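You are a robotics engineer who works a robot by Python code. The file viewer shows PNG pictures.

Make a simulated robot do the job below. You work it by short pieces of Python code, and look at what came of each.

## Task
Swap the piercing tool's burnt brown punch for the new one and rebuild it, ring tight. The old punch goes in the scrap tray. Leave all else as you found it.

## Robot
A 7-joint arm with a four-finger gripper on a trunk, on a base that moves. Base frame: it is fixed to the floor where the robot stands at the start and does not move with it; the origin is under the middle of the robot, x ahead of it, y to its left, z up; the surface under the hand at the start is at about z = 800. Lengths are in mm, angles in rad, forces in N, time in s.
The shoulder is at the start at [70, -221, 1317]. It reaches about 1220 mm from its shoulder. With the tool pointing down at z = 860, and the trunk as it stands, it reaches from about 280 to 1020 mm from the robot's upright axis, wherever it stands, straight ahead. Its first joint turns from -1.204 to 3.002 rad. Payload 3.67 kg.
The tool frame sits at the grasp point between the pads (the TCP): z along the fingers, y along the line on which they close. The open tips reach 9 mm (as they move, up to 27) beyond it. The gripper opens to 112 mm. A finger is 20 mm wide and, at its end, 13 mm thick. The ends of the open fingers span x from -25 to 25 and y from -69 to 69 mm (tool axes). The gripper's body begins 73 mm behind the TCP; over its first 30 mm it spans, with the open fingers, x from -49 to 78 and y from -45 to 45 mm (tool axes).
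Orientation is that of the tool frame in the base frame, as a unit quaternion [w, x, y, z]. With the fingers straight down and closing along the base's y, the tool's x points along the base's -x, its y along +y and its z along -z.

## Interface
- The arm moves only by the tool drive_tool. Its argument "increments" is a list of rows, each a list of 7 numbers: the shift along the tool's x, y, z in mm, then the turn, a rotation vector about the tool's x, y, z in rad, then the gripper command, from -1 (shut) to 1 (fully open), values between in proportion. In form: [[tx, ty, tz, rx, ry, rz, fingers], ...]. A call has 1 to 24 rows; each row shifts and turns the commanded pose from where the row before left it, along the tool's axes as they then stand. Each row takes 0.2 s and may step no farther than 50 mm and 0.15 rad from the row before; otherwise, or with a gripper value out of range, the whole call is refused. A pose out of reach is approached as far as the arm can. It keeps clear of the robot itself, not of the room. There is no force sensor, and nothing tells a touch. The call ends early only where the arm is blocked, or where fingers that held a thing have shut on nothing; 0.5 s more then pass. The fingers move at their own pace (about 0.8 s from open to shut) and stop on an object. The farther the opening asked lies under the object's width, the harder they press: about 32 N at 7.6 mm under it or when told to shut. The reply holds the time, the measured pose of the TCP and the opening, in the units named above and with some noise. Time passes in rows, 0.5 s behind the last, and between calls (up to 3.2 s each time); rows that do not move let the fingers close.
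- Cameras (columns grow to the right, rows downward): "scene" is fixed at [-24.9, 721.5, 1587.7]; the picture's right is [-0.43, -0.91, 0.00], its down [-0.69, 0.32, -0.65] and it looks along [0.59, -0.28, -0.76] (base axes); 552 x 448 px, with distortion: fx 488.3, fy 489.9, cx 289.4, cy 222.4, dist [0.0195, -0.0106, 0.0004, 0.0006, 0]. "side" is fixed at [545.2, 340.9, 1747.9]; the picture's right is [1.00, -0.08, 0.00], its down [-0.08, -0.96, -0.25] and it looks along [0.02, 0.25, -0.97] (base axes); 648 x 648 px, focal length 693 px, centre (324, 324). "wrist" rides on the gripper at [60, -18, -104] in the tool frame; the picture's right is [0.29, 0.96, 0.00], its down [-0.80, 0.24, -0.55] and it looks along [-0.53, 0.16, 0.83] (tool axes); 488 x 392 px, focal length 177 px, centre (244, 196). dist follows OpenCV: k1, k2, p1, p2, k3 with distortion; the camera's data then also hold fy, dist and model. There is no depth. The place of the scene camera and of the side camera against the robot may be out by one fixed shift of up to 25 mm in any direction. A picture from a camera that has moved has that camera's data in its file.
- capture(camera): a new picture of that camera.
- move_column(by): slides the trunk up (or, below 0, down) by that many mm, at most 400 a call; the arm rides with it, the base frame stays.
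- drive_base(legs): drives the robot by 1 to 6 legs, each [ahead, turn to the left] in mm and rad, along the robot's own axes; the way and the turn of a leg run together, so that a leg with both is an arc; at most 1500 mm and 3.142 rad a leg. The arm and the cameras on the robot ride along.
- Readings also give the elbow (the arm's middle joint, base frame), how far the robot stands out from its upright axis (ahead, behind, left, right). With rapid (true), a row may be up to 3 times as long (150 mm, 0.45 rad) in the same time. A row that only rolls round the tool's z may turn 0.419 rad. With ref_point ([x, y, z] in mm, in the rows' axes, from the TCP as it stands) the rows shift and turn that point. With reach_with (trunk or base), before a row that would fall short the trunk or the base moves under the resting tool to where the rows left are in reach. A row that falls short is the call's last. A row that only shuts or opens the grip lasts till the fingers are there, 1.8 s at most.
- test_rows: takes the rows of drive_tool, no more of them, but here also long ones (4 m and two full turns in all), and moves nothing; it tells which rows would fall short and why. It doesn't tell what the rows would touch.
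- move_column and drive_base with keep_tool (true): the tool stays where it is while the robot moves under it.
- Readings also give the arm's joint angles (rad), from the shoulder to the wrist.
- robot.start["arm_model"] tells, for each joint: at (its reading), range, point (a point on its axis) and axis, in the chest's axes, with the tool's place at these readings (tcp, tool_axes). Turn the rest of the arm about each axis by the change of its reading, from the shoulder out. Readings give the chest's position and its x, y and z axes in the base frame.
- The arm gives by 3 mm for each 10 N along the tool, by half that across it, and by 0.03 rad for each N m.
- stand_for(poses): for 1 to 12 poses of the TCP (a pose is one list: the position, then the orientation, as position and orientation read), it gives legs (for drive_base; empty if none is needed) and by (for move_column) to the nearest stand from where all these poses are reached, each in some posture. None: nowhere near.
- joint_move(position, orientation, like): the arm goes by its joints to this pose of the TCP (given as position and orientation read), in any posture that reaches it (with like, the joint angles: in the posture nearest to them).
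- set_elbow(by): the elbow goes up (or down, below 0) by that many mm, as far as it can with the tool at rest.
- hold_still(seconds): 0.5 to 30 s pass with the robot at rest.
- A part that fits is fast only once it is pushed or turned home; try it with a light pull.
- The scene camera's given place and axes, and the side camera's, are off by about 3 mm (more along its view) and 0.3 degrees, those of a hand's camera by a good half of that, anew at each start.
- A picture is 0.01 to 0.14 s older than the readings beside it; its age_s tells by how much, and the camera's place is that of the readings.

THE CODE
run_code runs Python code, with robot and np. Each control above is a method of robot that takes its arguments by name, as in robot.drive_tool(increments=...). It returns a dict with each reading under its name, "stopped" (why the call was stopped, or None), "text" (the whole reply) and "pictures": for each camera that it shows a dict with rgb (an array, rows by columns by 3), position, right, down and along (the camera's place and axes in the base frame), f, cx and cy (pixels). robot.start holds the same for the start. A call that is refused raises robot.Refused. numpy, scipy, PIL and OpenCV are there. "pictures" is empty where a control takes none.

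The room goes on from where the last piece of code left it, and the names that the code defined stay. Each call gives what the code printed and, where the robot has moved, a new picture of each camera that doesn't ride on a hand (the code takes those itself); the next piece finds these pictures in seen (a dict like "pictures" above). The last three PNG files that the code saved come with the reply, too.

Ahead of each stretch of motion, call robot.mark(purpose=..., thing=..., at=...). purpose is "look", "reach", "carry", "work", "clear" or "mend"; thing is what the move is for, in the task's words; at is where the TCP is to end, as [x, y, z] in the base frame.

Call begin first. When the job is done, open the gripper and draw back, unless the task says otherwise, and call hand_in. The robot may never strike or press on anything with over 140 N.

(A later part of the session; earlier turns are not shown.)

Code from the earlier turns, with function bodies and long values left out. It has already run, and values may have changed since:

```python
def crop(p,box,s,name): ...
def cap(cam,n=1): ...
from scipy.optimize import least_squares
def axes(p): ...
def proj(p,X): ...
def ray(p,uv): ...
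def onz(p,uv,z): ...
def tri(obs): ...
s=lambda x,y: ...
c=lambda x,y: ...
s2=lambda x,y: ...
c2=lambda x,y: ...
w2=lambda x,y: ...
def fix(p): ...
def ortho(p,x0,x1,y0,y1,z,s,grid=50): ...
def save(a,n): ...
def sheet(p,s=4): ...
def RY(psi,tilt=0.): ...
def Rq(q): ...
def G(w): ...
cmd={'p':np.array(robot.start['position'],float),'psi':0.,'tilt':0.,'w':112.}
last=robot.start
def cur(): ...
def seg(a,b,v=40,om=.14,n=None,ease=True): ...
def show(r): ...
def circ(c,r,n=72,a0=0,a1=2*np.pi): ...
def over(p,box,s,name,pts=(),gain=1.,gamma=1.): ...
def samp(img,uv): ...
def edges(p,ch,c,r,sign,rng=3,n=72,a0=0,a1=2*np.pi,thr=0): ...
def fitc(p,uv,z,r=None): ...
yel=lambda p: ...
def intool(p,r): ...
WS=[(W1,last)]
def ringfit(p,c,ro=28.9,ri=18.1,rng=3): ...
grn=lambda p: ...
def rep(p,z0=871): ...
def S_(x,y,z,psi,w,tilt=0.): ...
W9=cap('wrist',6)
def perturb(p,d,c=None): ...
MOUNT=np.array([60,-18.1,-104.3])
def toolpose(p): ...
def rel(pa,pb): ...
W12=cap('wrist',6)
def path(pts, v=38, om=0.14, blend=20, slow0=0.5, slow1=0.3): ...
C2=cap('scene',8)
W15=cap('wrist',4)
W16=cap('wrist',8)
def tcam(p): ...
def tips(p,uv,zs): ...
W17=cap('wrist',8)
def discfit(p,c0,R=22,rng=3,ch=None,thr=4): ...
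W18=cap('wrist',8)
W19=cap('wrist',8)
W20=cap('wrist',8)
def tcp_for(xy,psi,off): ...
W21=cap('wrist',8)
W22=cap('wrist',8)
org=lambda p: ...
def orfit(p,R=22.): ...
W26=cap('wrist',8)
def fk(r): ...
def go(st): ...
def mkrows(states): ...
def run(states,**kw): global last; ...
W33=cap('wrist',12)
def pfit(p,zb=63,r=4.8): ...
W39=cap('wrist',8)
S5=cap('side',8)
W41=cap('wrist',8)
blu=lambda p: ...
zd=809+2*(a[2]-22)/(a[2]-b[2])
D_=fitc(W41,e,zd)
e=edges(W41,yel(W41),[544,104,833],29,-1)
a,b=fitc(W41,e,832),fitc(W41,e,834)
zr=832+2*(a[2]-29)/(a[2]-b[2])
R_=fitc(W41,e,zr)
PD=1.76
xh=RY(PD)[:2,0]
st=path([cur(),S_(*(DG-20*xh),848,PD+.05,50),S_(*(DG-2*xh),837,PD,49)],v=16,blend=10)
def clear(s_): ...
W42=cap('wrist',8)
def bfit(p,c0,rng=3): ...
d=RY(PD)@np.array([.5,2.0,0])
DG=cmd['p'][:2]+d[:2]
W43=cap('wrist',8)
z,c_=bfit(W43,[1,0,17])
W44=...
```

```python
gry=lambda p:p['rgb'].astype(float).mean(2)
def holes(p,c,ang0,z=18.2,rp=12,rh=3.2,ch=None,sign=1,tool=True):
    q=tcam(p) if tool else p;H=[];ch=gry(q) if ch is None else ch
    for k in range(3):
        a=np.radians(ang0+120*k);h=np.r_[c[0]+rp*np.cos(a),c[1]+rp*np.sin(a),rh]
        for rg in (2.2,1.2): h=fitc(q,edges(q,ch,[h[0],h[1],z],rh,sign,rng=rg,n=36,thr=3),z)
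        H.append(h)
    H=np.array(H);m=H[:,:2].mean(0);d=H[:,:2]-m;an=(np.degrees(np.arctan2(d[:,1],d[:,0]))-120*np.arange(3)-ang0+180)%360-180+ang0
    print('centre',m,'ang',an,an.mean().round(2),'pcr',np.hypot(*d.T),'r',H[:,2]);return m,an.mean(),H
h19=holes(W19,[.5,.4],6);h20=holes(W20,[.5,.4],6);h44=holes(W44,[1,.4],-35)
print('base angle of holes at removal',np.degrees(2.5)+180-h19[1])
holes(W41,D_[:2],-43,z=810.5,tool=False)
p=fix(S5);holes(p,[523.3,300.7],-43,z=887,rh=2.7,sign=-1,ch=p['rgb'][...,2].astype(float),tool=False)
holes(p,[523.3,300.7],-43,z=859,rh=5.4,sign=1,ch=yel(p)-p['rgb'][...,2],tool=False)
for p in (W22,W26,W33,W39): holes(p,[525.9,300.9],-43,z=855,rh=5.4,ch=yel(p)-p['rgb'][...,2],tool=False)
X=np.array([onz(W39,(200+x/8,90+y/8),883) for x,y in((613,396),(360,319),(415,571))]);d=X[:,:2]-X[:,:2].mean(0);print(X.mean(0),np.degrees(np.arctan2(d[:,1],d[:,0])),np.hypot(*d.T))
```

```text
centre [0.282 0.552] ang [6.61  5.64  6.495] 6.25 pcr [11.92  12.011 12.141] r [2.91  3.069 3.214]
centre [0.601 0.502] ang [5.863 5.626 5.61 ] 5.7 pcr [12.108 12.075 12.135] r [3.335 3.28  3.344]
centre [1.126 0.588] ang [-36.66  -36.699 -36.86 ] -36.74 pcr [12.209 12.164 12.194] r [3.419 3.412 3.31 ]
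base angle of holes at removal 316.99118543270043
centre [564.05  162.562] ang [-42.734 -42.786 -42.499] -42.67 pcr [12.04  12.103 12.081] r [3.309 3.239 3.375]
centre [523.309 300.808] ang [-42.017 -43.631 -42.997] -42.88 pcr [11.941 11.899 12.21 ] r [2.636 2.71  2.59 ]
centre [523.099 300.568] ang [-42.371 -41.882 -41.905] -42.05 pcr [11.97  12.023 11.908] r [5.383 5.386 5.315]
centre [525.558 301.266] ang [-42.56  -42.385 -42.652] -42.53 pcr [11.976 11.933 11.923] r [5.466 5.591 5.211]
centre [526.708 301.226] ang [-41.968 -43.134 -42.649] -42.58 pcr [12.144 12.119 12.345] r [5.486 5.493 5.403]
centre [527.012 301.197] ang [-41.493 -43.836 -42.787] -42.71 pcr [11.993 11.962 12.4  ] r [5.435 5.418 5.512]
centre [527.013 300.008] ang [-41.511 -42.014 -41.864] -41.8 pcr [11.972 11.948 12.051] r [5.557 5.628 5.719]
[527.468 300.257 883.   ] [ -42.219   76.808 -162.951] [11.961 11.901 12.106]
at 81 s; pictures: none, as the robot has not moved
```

```python
PD2=1.757
AX=np.array([526.1,300.9]);TD=tcp_for(AX,PD2,[1.1,.55])+[.3,-.3]
robot.mark(purpose='carry',thing='black disc',at=[*TD,880])
a=S_(*(DG-.5*xh),834,PD,37)
st=[a]+path([a,S_(*(DG-6*xh),870,PD,37),S_(555,200,936,PD2,37),S_(*TD,940,PD2,37),S_(*TD,916,PD2,37)],v=27,blend=25,slow1=.2)
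print(np.array(st)[:,:3])
r=go(st)
W45=cap('wrist',12);WS.append((W45,last));print(toolpose(W45)[0]-cmd['p'],fk(last)[0]-cmd['p'])
h45=holes(W45,[1,.4],-36)
def axfit(p):
    t,Rm=toolpose(p);q=tcam(p);c0=Rm.T@(np.array([*AX,855])-t)
    e=edges(q,org(q)-q['rgb'][...,2],c0,22,-1,thr=8,a0=-1.2,a1=.7,n=30,rng=2.5);o=fitc(q,e,c0[2],r=22.)
    c1=Rm.T@(np.array([*AX,810])-t);e=edges(q,grn(q),c1,46,-1,thr=12,rng=3);f=fitc(q,e,c1[2])
    print('z',c0[2].round(1),'orange',o,'flange',f,'exp',c0[:2],c1[:2])
for p in (W19,W45,W9,W12,W18,W16): axfit(p)
over(W45,(170,90,340,250),6,'a.png',gamma=.7)
over(fix(cap('scene',6)),(325,150,405,230),12,'c.png',gamma=.7)
```

```text
[[562.978 165.084 834.   ]
 [562.633 166.884 846.002]
 [561.574 171.91  869.7  ]
 [559.594 180.472 892.318]
 [557.257 190.394 914.354]
 [553.264 205.956 932.   ]
 [547.067 228.569 937.123]
 [540.575 251.949 938.042]
 [534.083 275.328 938.96 ]
 [527.761 298.094 935.362]
 [526.737 301.783 920.856]
 [526.737 301.783 916.   ]]
t 83.4 stop None pos [524.2, 301.7, 917.0] err [-2.537 -0.083  1.   ] rot err mrad [-4.094 -1.803 -4.884] w 42.4 q [1.62, -0.101, 1.171, 1.696, -1.573, -1.168, 0.033]
[-1.443  0.984 -2.035] [-1.2   -0.07   0.415]
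centre [0.511 0.791] ang [-35.773 -35.797 -36.793] -36.12 pcr [12.262 12.015 12.145] r [2.965 2.8   2.916]
z 63.1 orange [ 0.573 -0.008 13.323  0.081 16.   ] flange [ 0.132  1.06  45.998  0.165 37.   ] exp [-1.744  0.079] [-1.728  0.025]
z 59.0 orange [ 41.465 -20.911  11.037   4.009  30.   ] flange [ 1.77  -0.535 45.978  0.099 41.   ] exp [ 1.746 -0.466] [ 1.566 -0.477]
z 15.9 orange [45.91   0.73   2.263  0.184  6.   ] flange [ 0.551  0.341 46.468  0.116 28.   ] exp [0.348 0.147] [0.379 0.071]
z 22.1 orange [ 24.046 -38.644   1.523   0.17    4.   ] flange [ 1.097  0.053 46.192  0.089 29.   ] exp [0.54  0.166] [0.585 0.124]
z 26.5 orange [ 3.278 -0.441 16.529  0.033  7.   ] flange [ 0.828  0.292 46.206  0.138 33.   ] exp [0.281 0.223] [0.336 0.105]
z 50.3 orange [ 45.234 -10.879  11.167   4.275  30.   ] flange [ 0.612 -0.161 46.361  0.169 49.   ] exp [1.431 0.087] [1.43  0.023]
at 83 s; pictures: scene, side, a.png, c.png
```

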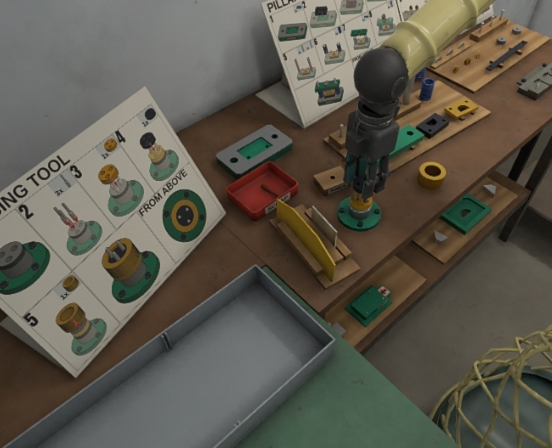

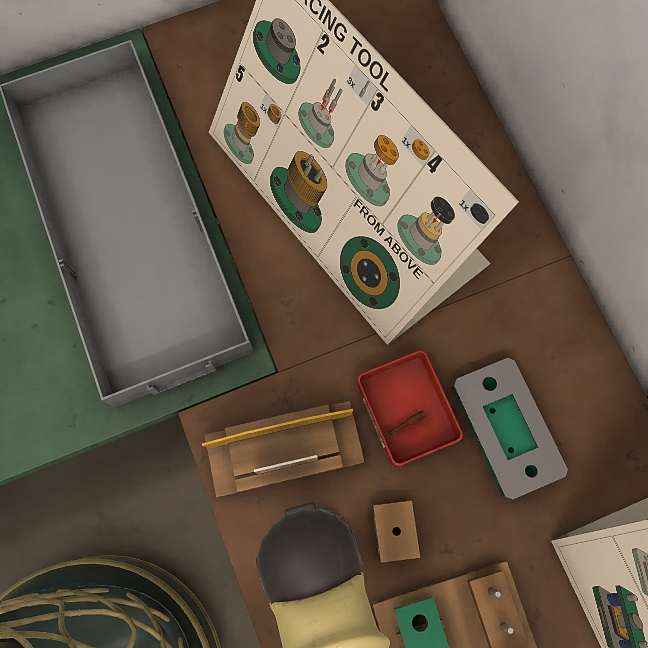

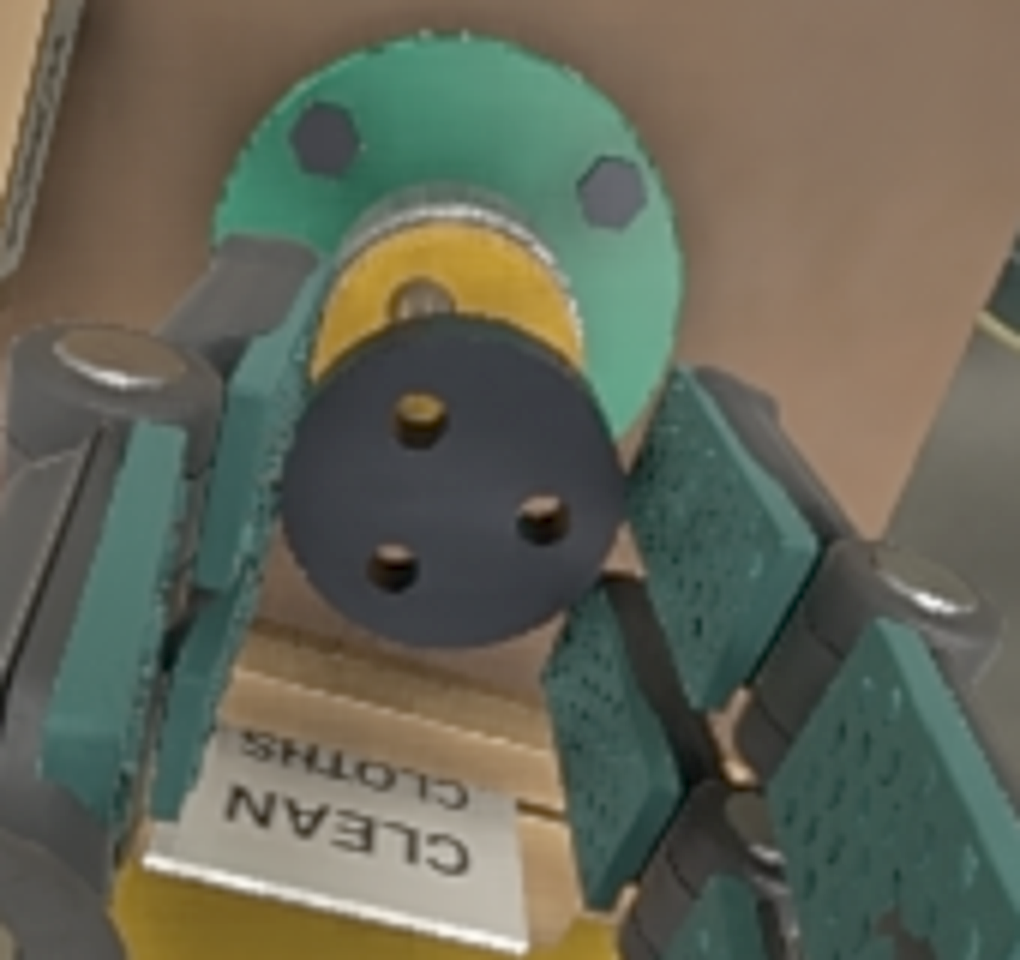

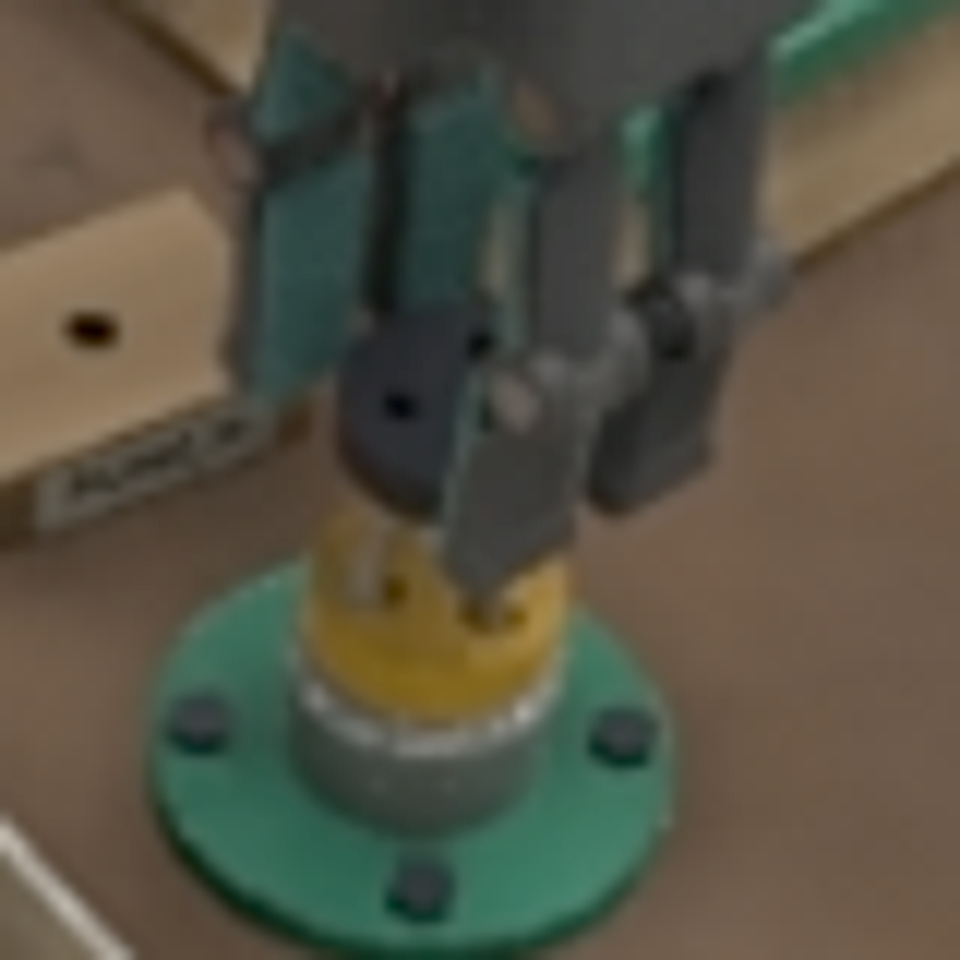

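```python
def fitr(p,uv,z,r,c0):
    X=np.array([onz(p,q,z) for q in uv])[:,:2]
    f=least_squares(lambda a:np.hypot(*(X-a).T)-r,c0[:2],loss='cauchy',f_scale=.2);return np.r_[f.x,np.median(abs(f.fun)),len(uv)]
def axfit(p,zo=None):
    t,Rm=toolpose(p);q=tcam(p)
    c1=Rm.T@(np.array([*AX,810])-t);e=edges(q,grn(q),c1,46,-1,thr=12,rng=3,n=144);f=fitc(q,e,c1[2]);z=(c1[2]-MOUNT[2])*46.35/f[2]+MOUNT[2];f=fitc(q,e,z)
    c0=np.r_[f[:2],zo or z-45];e=edges(q,org(q),c0,22,-1,thr=8,a0=-1.1,a1=.6,n=30,rng=1.3)
    o=fitr(q,e,c0[2],22.,c0) if len(e)>5 else None
    print('TCP z',round(810+z,1),'cam',t[2].round(1),'flange',f,'orange',o);return f,o
for p in (W19,W45,W22,W26,W33,W18,W17): axfit(p)
save(np.hstack([ortho(tcam(p),-10,40,-30,30,z,14,10) for p,z in((W19,64),(W45,61))]),'a.png')
```

```text
TCP z 919.9 cam 918.1 flange [-0.322  1.209 46.35   0.167 74.   ] orange [0.629 1.414 0.059 7.   ]
TCP z 915.8 cam 914.0 flange [ 1.301 -0.379 46.35   0.111 81.   ] orange [ 2.523 -0.624  0.107  6.   ]
TCP z 914.4 cam 913.9 flange [ 28.48    0.834  46.35    0.118 122.   ] orange [29.133  0.516  0.084 30.   ]
TCP z 930.1 cam 931.9 flange [ 30.036   1.06   46.35    0.101 116.   ] orange [30.519  0.562  0.112 30.   ]
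TCP z 928.5 cam 927.2 flange [ 30.425   0.247  46.35    0.106 116.   ] orange [30.912  0.013  0.052 30.   ]
TCP z 881.9 cam 881.5 flange [ 0.65   0.348 46.35   0.124 66.   ] orange None
TCP z 880.3 cam 880.5 flange [ 1.133  0.547 46.35   0.129 68.   ] orange None
at 83 s; pictures: a.png
```

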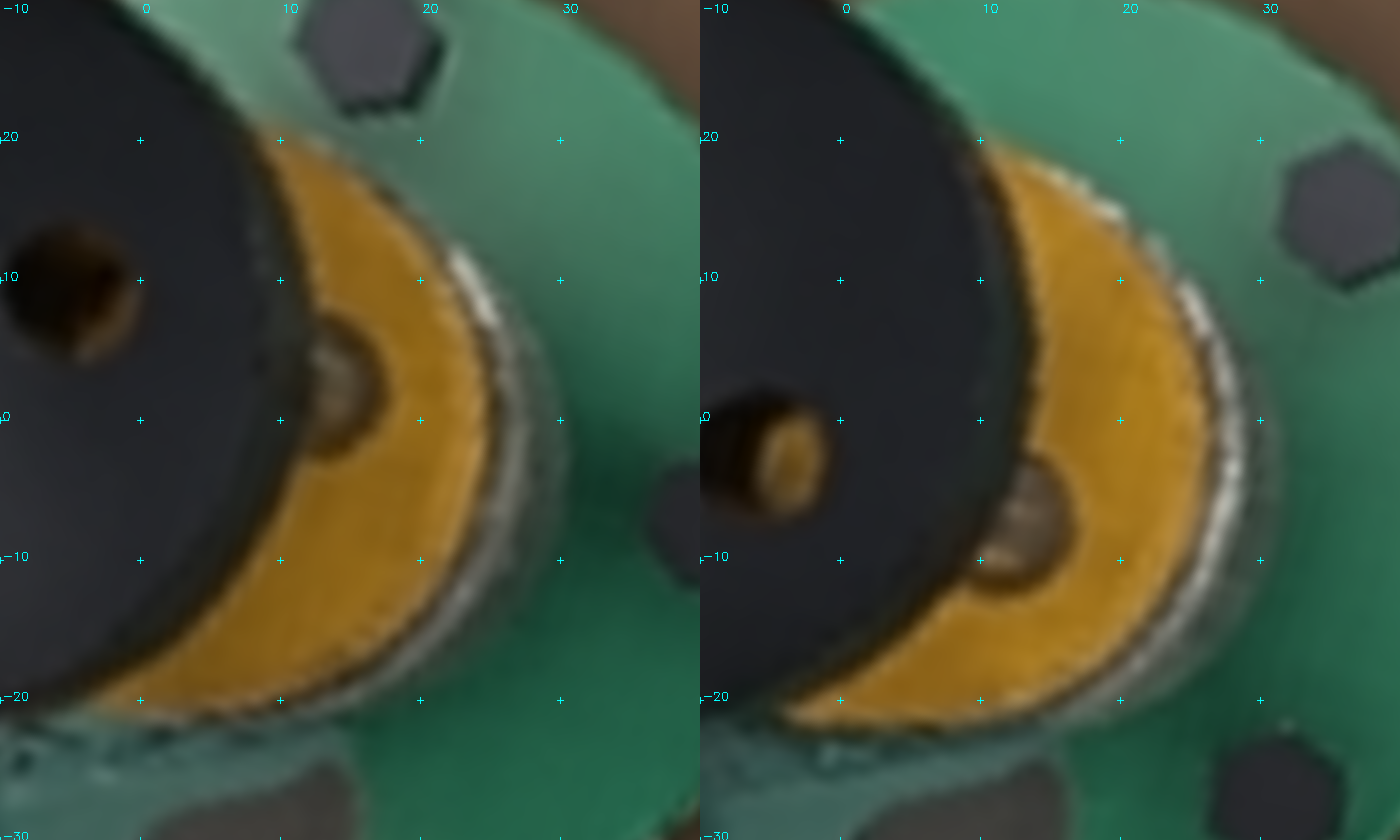

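```python
TD=TD+(RY(PD2)@np.array([0,-.6,0]))[:2]
r=go([S_(*TD,913.5,PD2,37),S_(*TD,911.5,PD2,37)])
W46=cap('wrist',12);WS.append((W46,last));axfit(W46);print(rel(W45,W46),RY(PD2).T@rel(W45,W46)[0])
over(W46,(200,95,300,210),9,'a.png',gamma=.6)
```

```text
t 84.1 stop None pos [525.7, 301.9, 912.6] err [-1.626  0.006  1.1  ] rot err mrad [-2.817 -0.263 -4.884] w 42.4 q [1.616, -0.103, 1.168, 1.691, -1.573, -1.162, 0.031]
TCP z 912.1 cam 911.2 flange [ 1.768  0.586 46.35   0.071 81.   ] orange None
(array([ 0.959,  0.65 , -3.814]), array([-1.108,  1.395,  0.062]), np.float64(0.07861001310797633), np.int64(29)) [-0.462 -1.063  3.814]
at 84 s; pictures: scene, side, a.png
```

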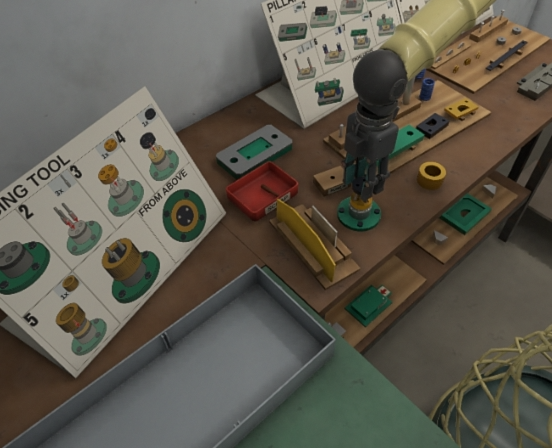

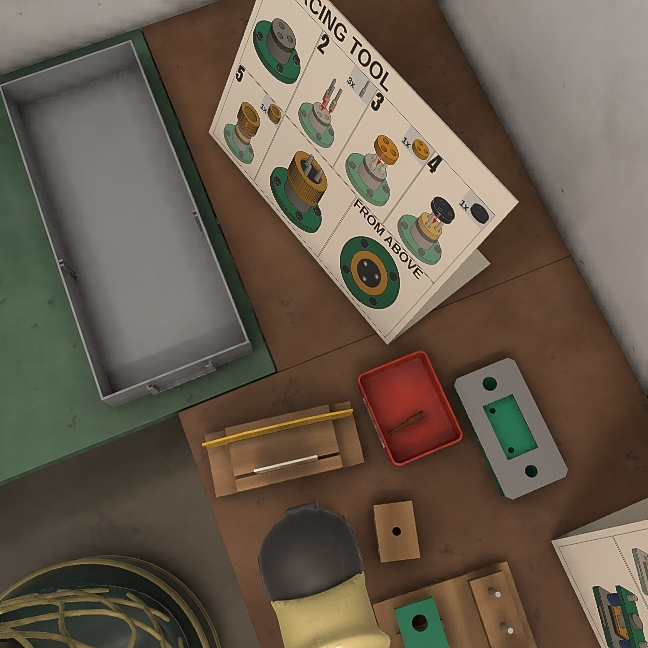

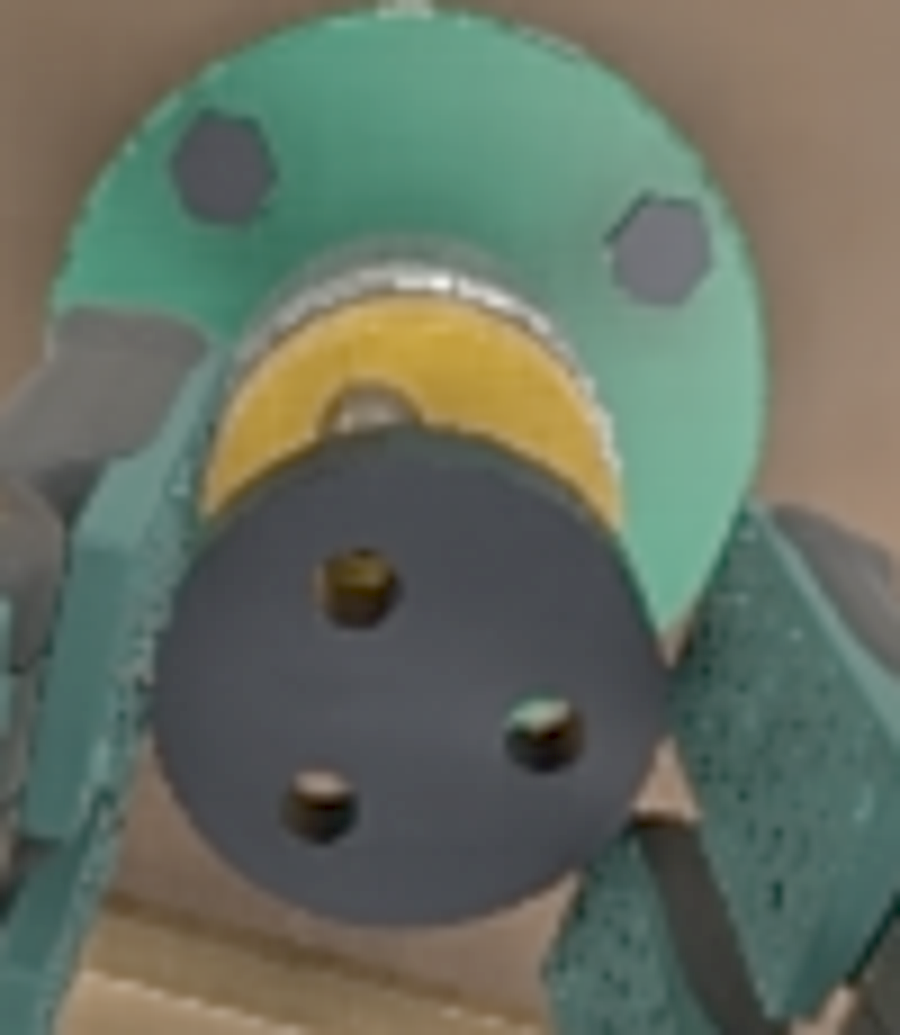

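```python
TD=TD+(RY(PD2)@np.array([.45,.15,0]))[:2]
robot.mark(purpose='work',thing='black disc',at=[*TD,880])
r=go([S_(*TD,910,PD2,37),S_(*TD,908,PD2,37),S_(*TD,905.5,PD2,37)])
W47=cap('wrist',12);WS.append((W47,last));axfit(W47);print(RY(PD2).T@rel(W46,W47)[0])
over(W47,(200,95,300,210),9,'a.png',gamma=.6)
```

```text
t 85.0 stop None pos [525.5, 301.3, 905.9] err [-1.762 -0.124  0.4  ] rot err mrad [-2.817 -0.263 -4.884] w 42.4 q [1.613, -0.103, 1.159, 1.689, -1.578, -1.155, 0.031]
TCP z 907.0 cam 905.8 flange [-0.102  0.85  46.351  0.12  77.   ] orange None
[1.788 0.075 5.073]
at 85 s; pictures: scene, side, a.png
```

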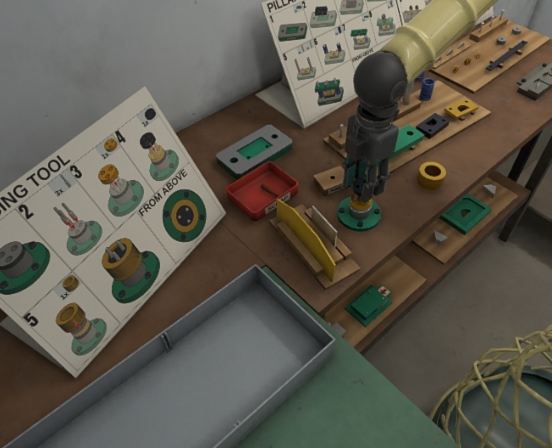

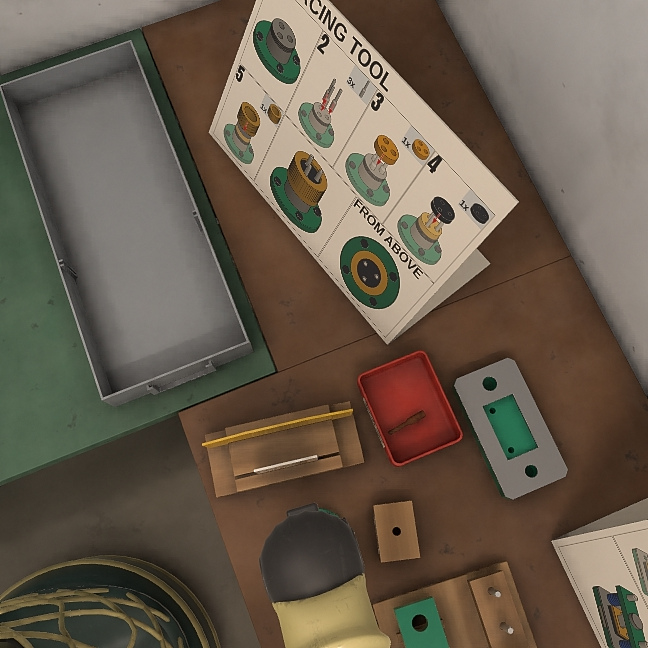

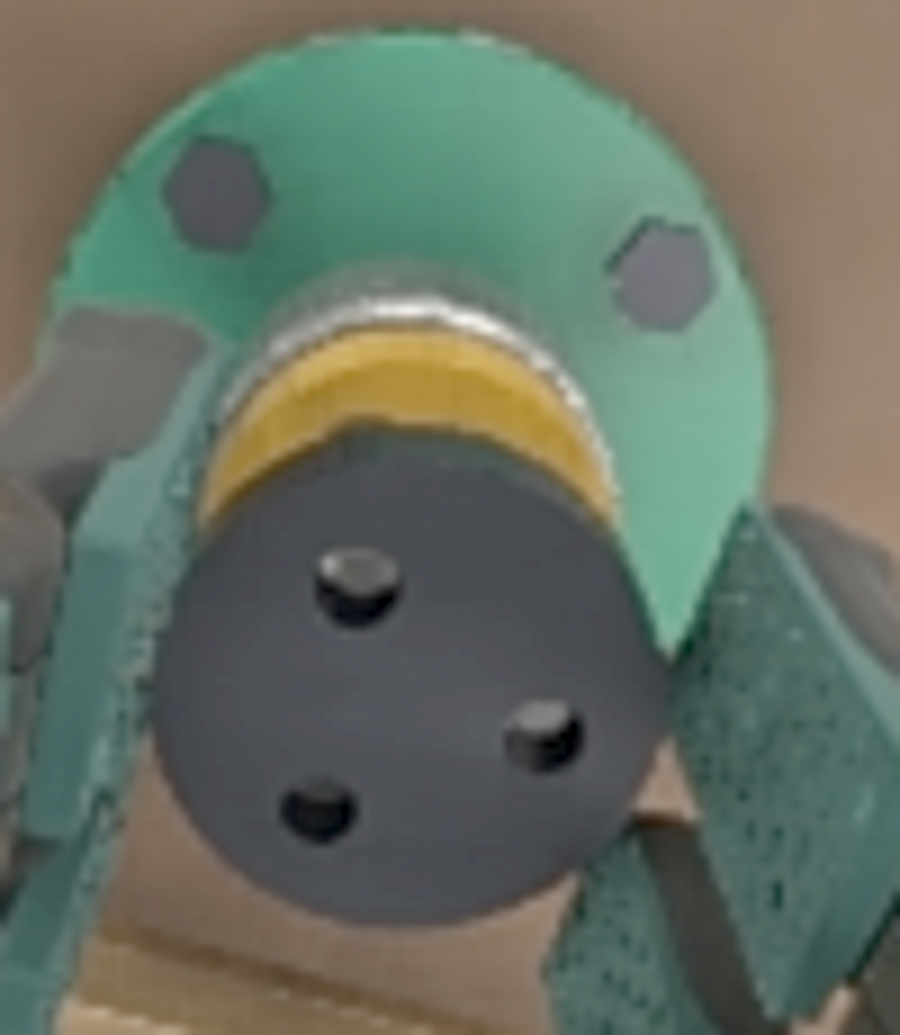

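```python
TD=TD+(RY(PD2)@np.array([-.7,0,0]))[:2]
r=go([S_(*TD,903,PD2,37),S_(*TD,899,PD2,37)])
W48=cap('wrist',8);WS.append((W48,last));axfit(W48);dd=RY(PD2).T@rel(W47,W48)[0];print(dd)
over(W48,(200,95,300,210),8,'a.png',gamma=.6)
```

```text
t 85.8 stop None pos [526.4, 302.7, 900.2] err [-0.733  0.588  1.2  ] rot err mrad [-2.817 -0.263 -4.884] w 42.4 q [1.599, -0.105, 1.159, 1.681, -1.588, -1.159, 0.03]
TCP z 899.2 cam 898.3 flange [ 1.471  1.571 46.35   0.072 67.   ] orange None
[-1.477 -0.853  7.368]
at 86 s; pictures: scene, side, a.png
```

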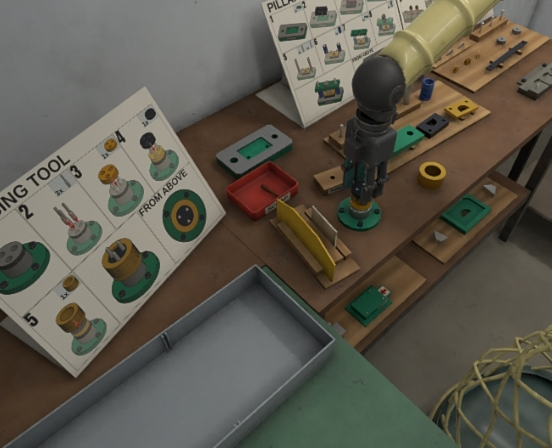

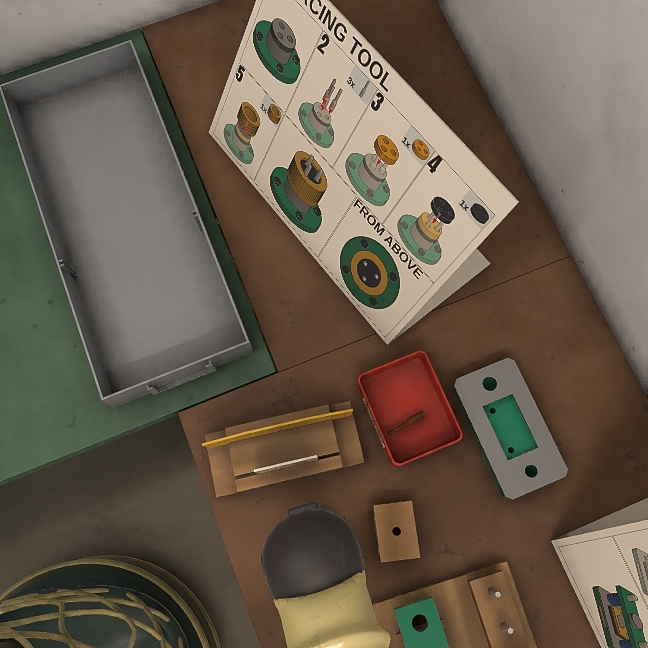

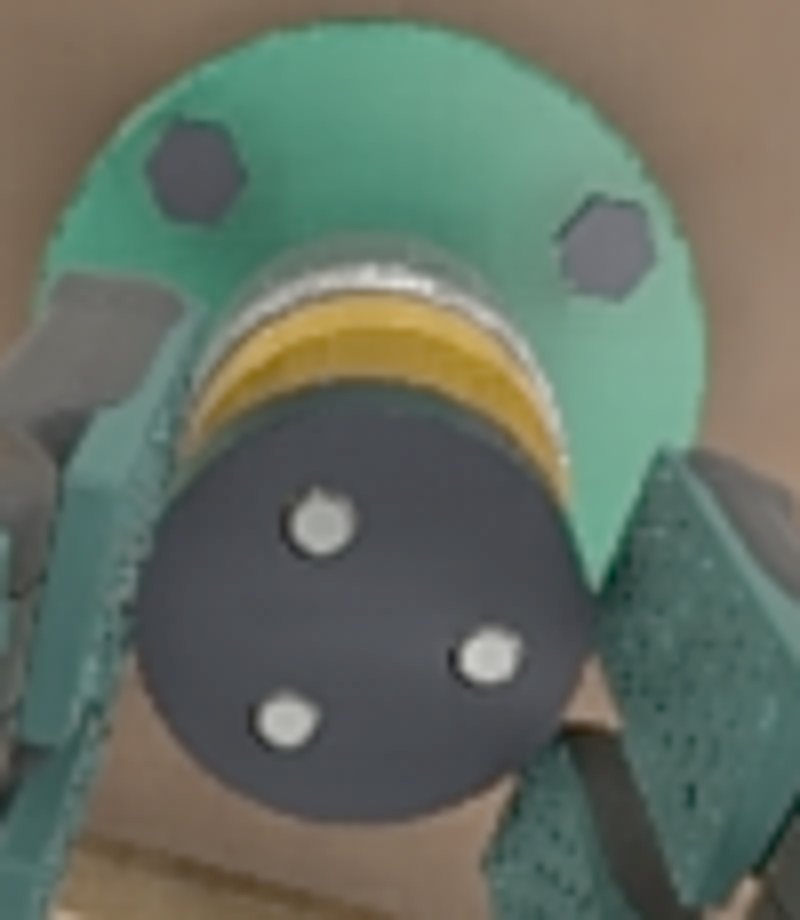

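```python
TD=TD+(RY(PD2)@np.array([.1,.6,0]))[:2]
r=go([S_(*TD,z,PD2,37) for z in (895,889,884,880.5,878)])
W49=cap('wrist',8);WS.append((W49,last));axfit(W49);print(discfit(W49,[1,.5,18]))
robot.mark(purpose='clear',thing='black disc',at=[*TD,925])
r=go([S_(*TD,881,PD2,37),S_(*TD,881,PD2,60)])
W50=cap('wrist',8);WS.append((W50,last));axfit(W50);print(discfit(W50,[1,.5,18]))
save(np.hstack([over(p,(200,95,300,210),7,None,gamma=.6) for p in (W49,W50)]),'a.png')
```

```text
t 87.1 stop None pos [525.6, 303.1, 881.8] err [-0.962  1.198  3.8  ] rot err mrad [-2.817 -0.263 -4.884] w 42.4 q [1.585, -0.115, 1.133, 1.667, -1.6, -1.136, 0.031]
TCP z 881.8 cam 881.0 flange [ 1.297  0.094 46.35   0.113 66.   ] orange None
(np.float64(16.8), array([ 2.064,  0.177, 22.   ,  0.118, 65.   ]))
t 87.8 stop None pos [525.8, 303.3, 881.6] err [-0.762  1.398  0.6  ] rot err mrad [-2.817 -0.263 -4.884] w 59.9 q [1.58, -0.112, 1.14, 1.67, -1.604, -1.145, 0.031]
TCP z 881.1 cam 880.8 flange [ 1.266  0.339 46.35   0.092 84.   ] orange None
(np.float64(17.89), array([ 1.208,  0.685, 22.   ,  0.079, 62.   ]))
at 88 s; pictures: scene, side, a.png
```

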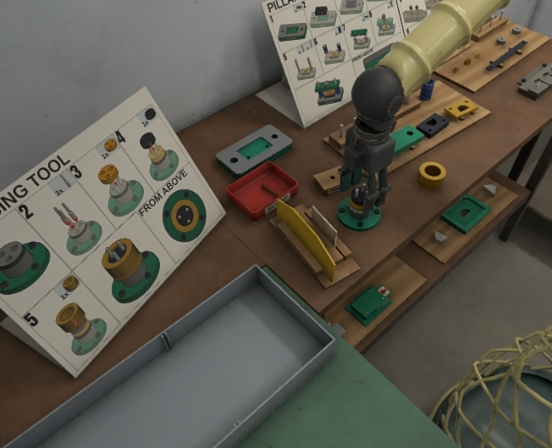

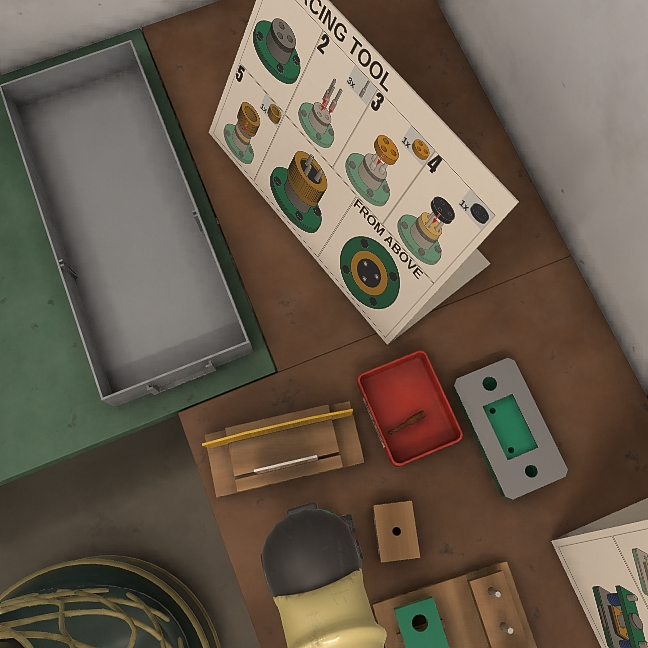

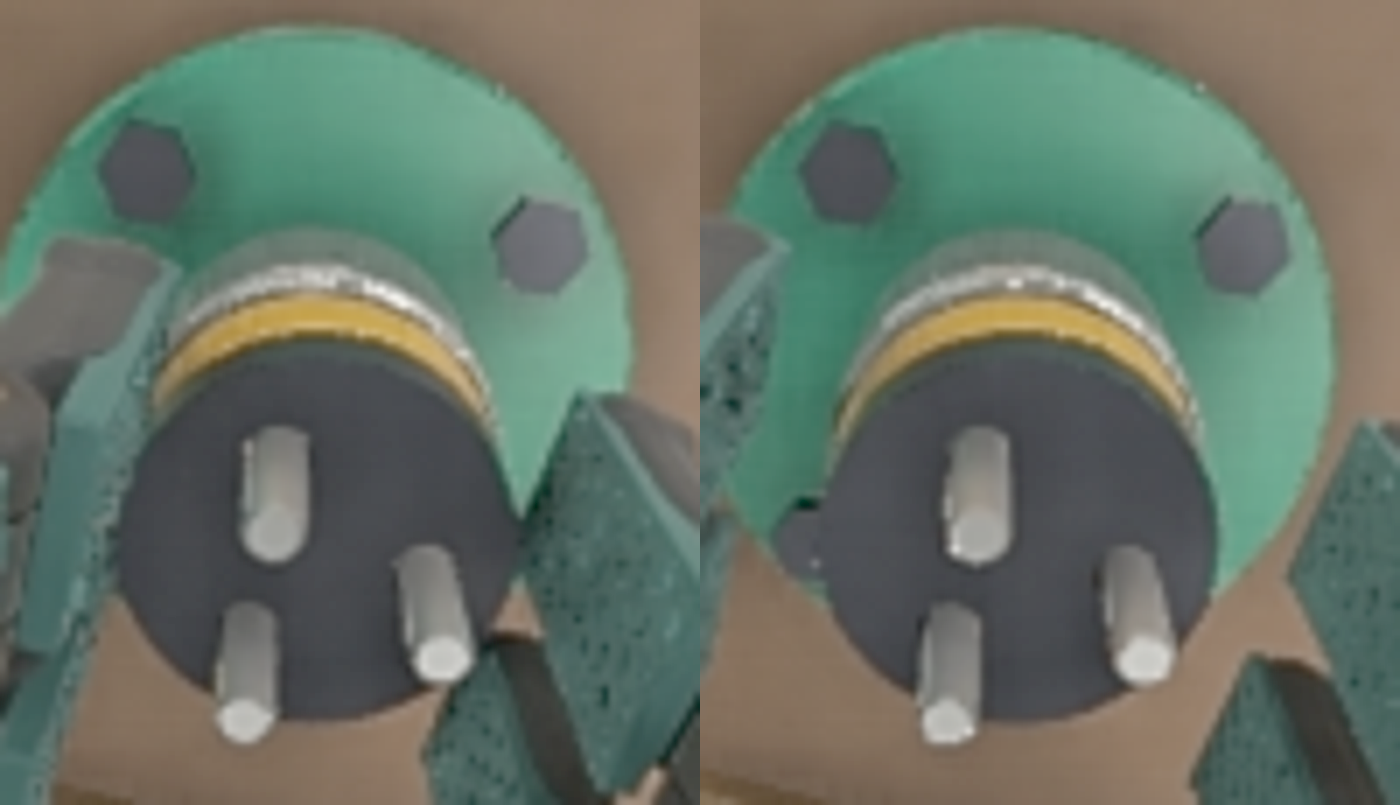

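```python
PR=3.1;RG=tcp_for([545,103],PR,[.35,.55])+[.7,.3]
robot.mark(purpose='reach',thing='ring',at=[*RG,832])
st=path([cur(),S_(*TD,935,PD2+.25,66),S_(*RG,915,PR-.1,78),S_(*RG,864,PR,78)],v=34,blend=25)
print(np.array(st)[:,:4])
r=go(st)
W51=cap('wrist',8);WS.append((W51,last));print(toolpose(W51)[0]-cmd['p'],fk(last)[0]-cmd['p'])
def rfit(p,c0):
    q=tcam(p); eo=edges(q,yel(q),c0,29,-1,rng=4);z0=c0[2]; a,b=fitc(q,eo,z0),fitc(q,eo,z0+2); z=z0+2*(a[2]-29)/(a[2]-b[2]); return round(z,2),fitc(q,eo,z)
print(rfit(W51,[0,0,31]))
S6=cap('side',8);C8=cap('scene',8)
over(W51,(0,0,488,392),2.5,'a.png',gamma=.8)
save(np.hstack([over(p,(335,170,395,230),12,None,gamma=.7) for p in (C2,C8)]),'c.png')
```

```text
[[526.562 301.902 895.657   1.825]
 [526.776 299.642 922.293   1.961]
 [528.301 283.597 932.608   2.096]
 [530.824 257.033 930.469   2.232]
 [533.395 229.968 927.735   2.368]
 [535.966 202.903 925.002   2.503]
 [538.536 175.837 922.269   2.639]
 [541.107 148.772 919.535   2.775]
 [543.656 121.94  916.229   2.911]
 [545.34  104.212 895.299   3.037]
 [545.373 103.864 873.887   3.081]
 [545.373 103.864 864.      3.1  ]]
t 90.8 stop None pos [544.0, 104.3, 865.7] err [-1.373  0.436  1.7  ] rot err mrad [-4.04  -1.916 -0.401] w 77.5 q [1.639, 0.225, 1.016, 1.957, -1.723, -1.051, -1.347]
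[ 1.066 -0.656  1.639] [-1.095  0.303  1.949]
(np.float64(32.22), array([ 0.665, -0.462, 29.   ,  0.082, 72.   ]))
at 91 s; pictures: scene, side, a.png, c.png
```

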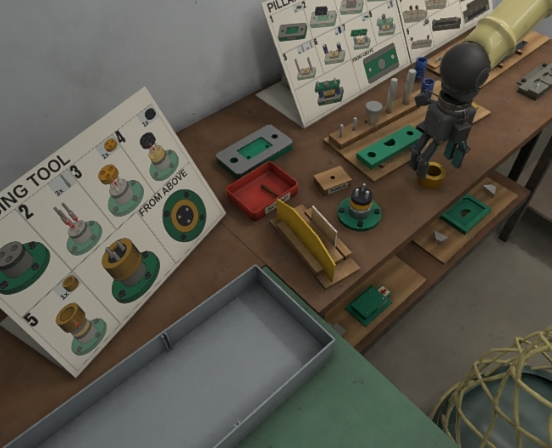

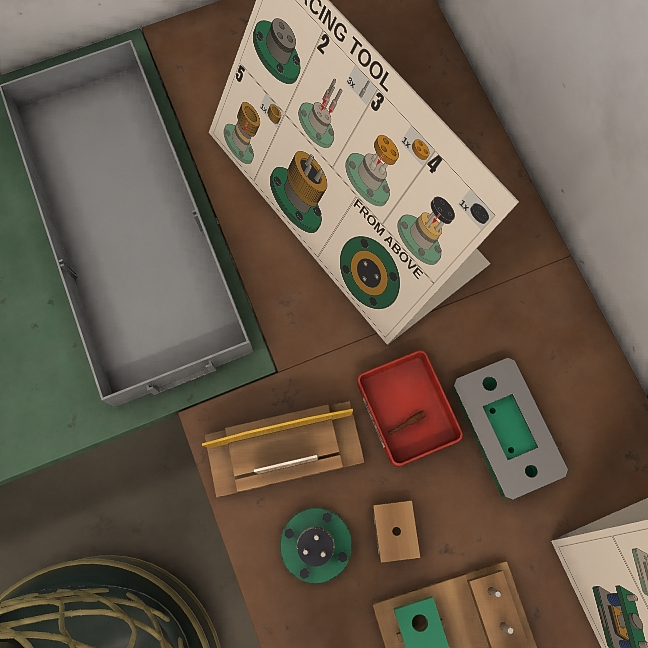

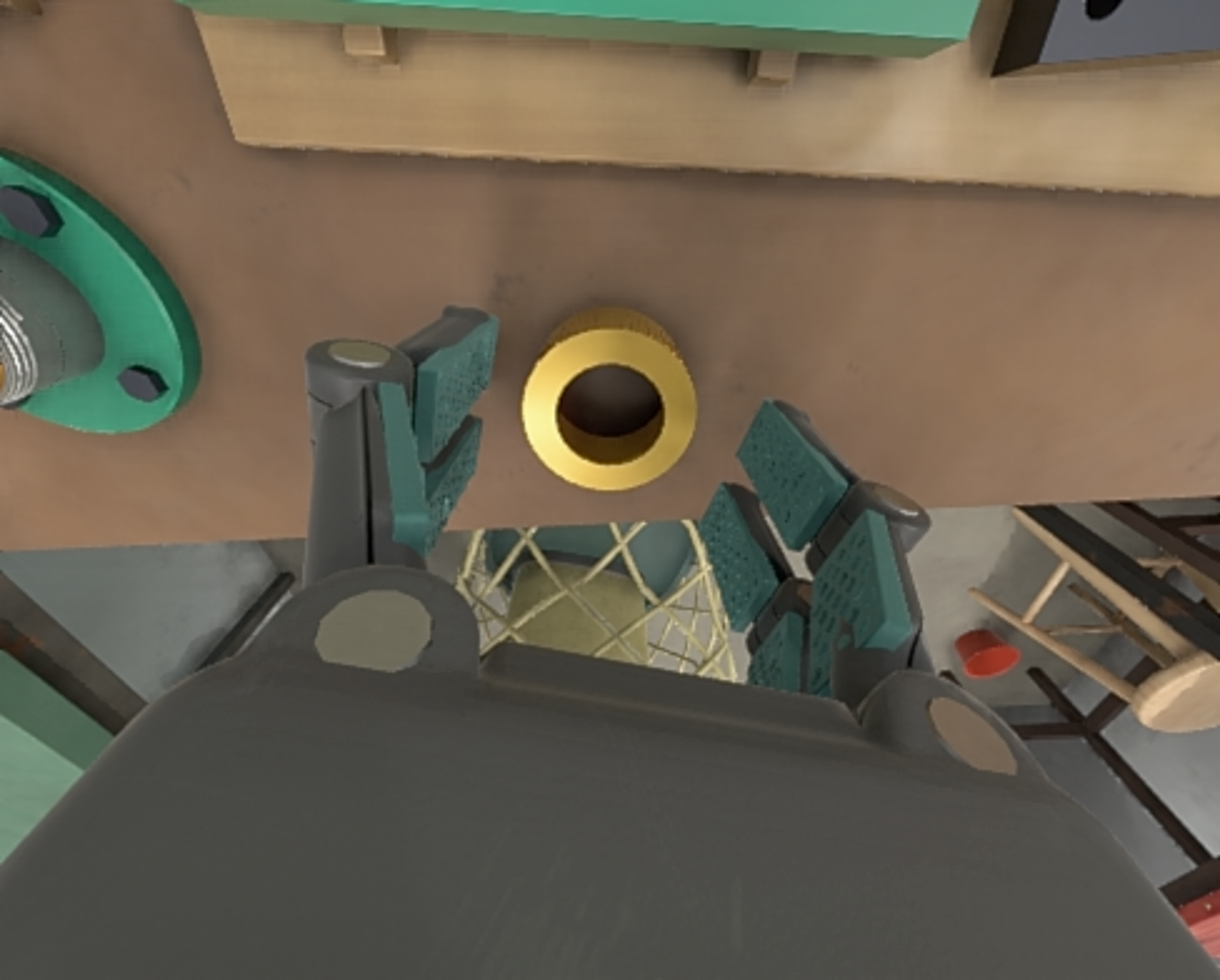

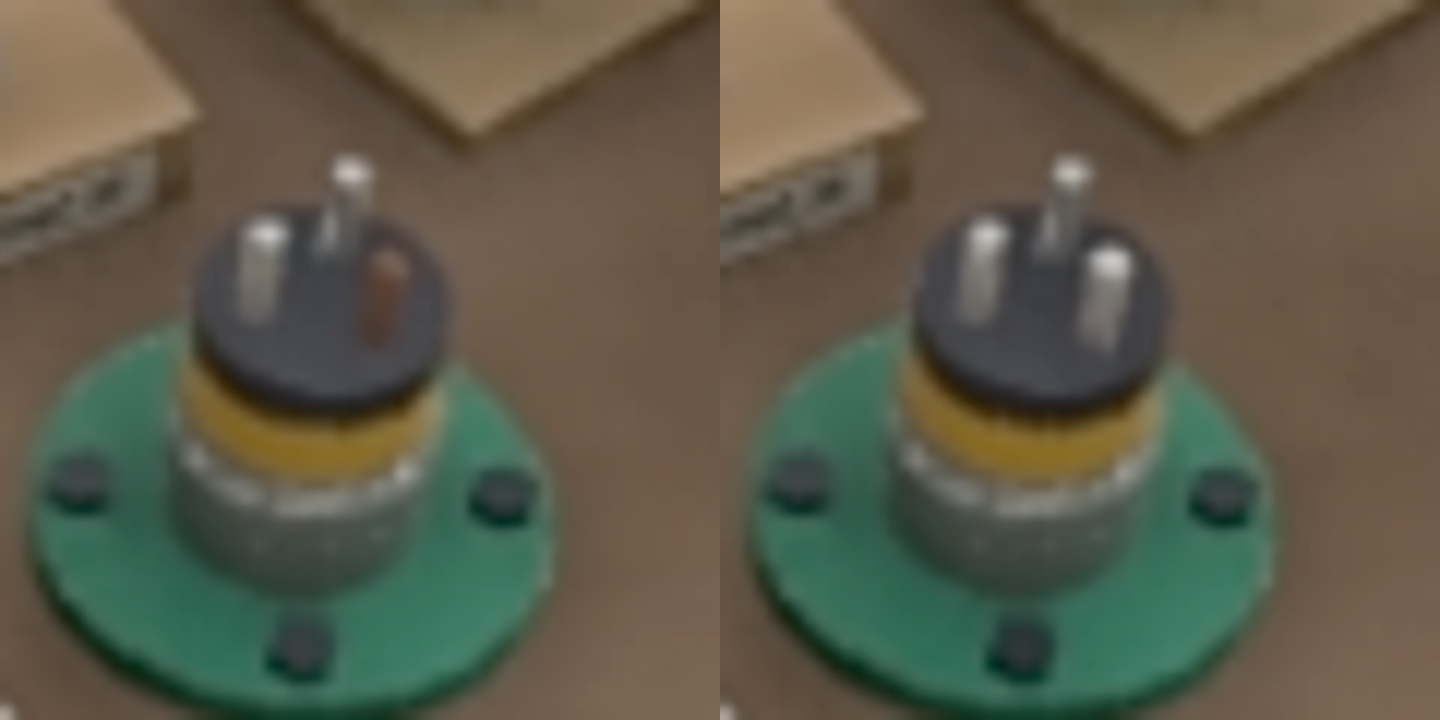

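```python
RG=RG+(RY(PR)@np.array([.25,-.8,0]))[:2]
r=go([S_(*RG,850,PR,74),S_(*RG,836,PR,70),S_(*RG,831.3,PR,70)])
W52=cap('wrist',4);z,c_=rfit(W52,[0,0,-1]);print(z,c_)
assert np.hypot(c_[0]-.35,c_[1]-.55)<1.5 and c_[3]<.2
r=go([S_(*RG,831.3,PR,0)])
W53=cap('wrist',4);z,c_=rfit(W53,[0,0,-1]);print(z,c_)
AXC=np.array([526.7,301.0]);TR_=tcp_for(AXC,4.45,c_[:2])
robot.mark(purpose='carry',thing='ring',at=[*TR_,872])
st=path([cur(),S_(*RG,860,PR+.03,0),S_(540,170,942,PR+.65,0),S_(*TR_,948,4.4,0),S_(*TR_,902,4.45,0)],v=30,blend=22,slow0=.3,slow1=.25)
print(np.array(st)[:,:4])
r=go(st)
W54=cap('wrist',8);WS.append((W54,last));axfit(W54);print(rfit(W54,[0,0,-1]))
over(W54,(170,90,340,250),6,'a.png',gamma=.7)
```

```text
t 91.8 stop None pos [543.8, 105.5, 833.0] err [-1.856  0.847  1.7  ] rot err mrad [-4.04  -1.916 -0.401] w 70.2 q [1.604, 0.208, 0.986, 1.925, -1.756, -1.023, -1.34]
-1.48 [ 0.578  0.98  29.     0.081 72.   ]
t 92.8 stop None pos [544.8, 104.9, 832.3] err [-0.856  0.247  1.   ] rot err mrad [-2.041 -1.958 -0.401] w 54.3 q [1.604, 0.209, 0.984, 1.923, -1.756, -1.021, -1.342]
-1.73 [ 0.137  0.556 29.     0.073 72.   ]
[[545.656 104.653 840.223   3.109]
 [545.018 112.029 868.205   3.199]
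 [543.761 126.543 887.469   3.338]
 [542.495 141.173 905.827   3.476]
 [541.229 155.803 924.185   3.615]
 [539.571 173.511 938.605   3.754]
 [536.95  198.804 943.319   3.893]
 [533.987 226.781 944.6     4.032]
 [531.025 254.758 945.882   4.171]
 [528.068 282.684 946.924   4.309]
 [526.147 300.829 928.763   4.42 ]
 [526.127 301.012 909.436   4.442]
 [526.127 301.012 902.      4.45 ]]
t 95.9 stop None pos [524.9, 299.4, 902.5] err [-1.227 -1.612  0.5  ] rot err mrad [-0.37  -2.804  1.398] w 54.3 q [1.625, -0.115, 1.131, 1.689, -1.569, -1.121, -2.66]
TCP z 902.0 cam 902.2 flange [ 0.769  1.015 46.35   0.088 70.   ] orange None
(np.float64(-1.9), array([ 0.175,  0.518, 29.   ,  0.079, 72.   ]))
at 96 s; pictures: scene, side, a.png
```

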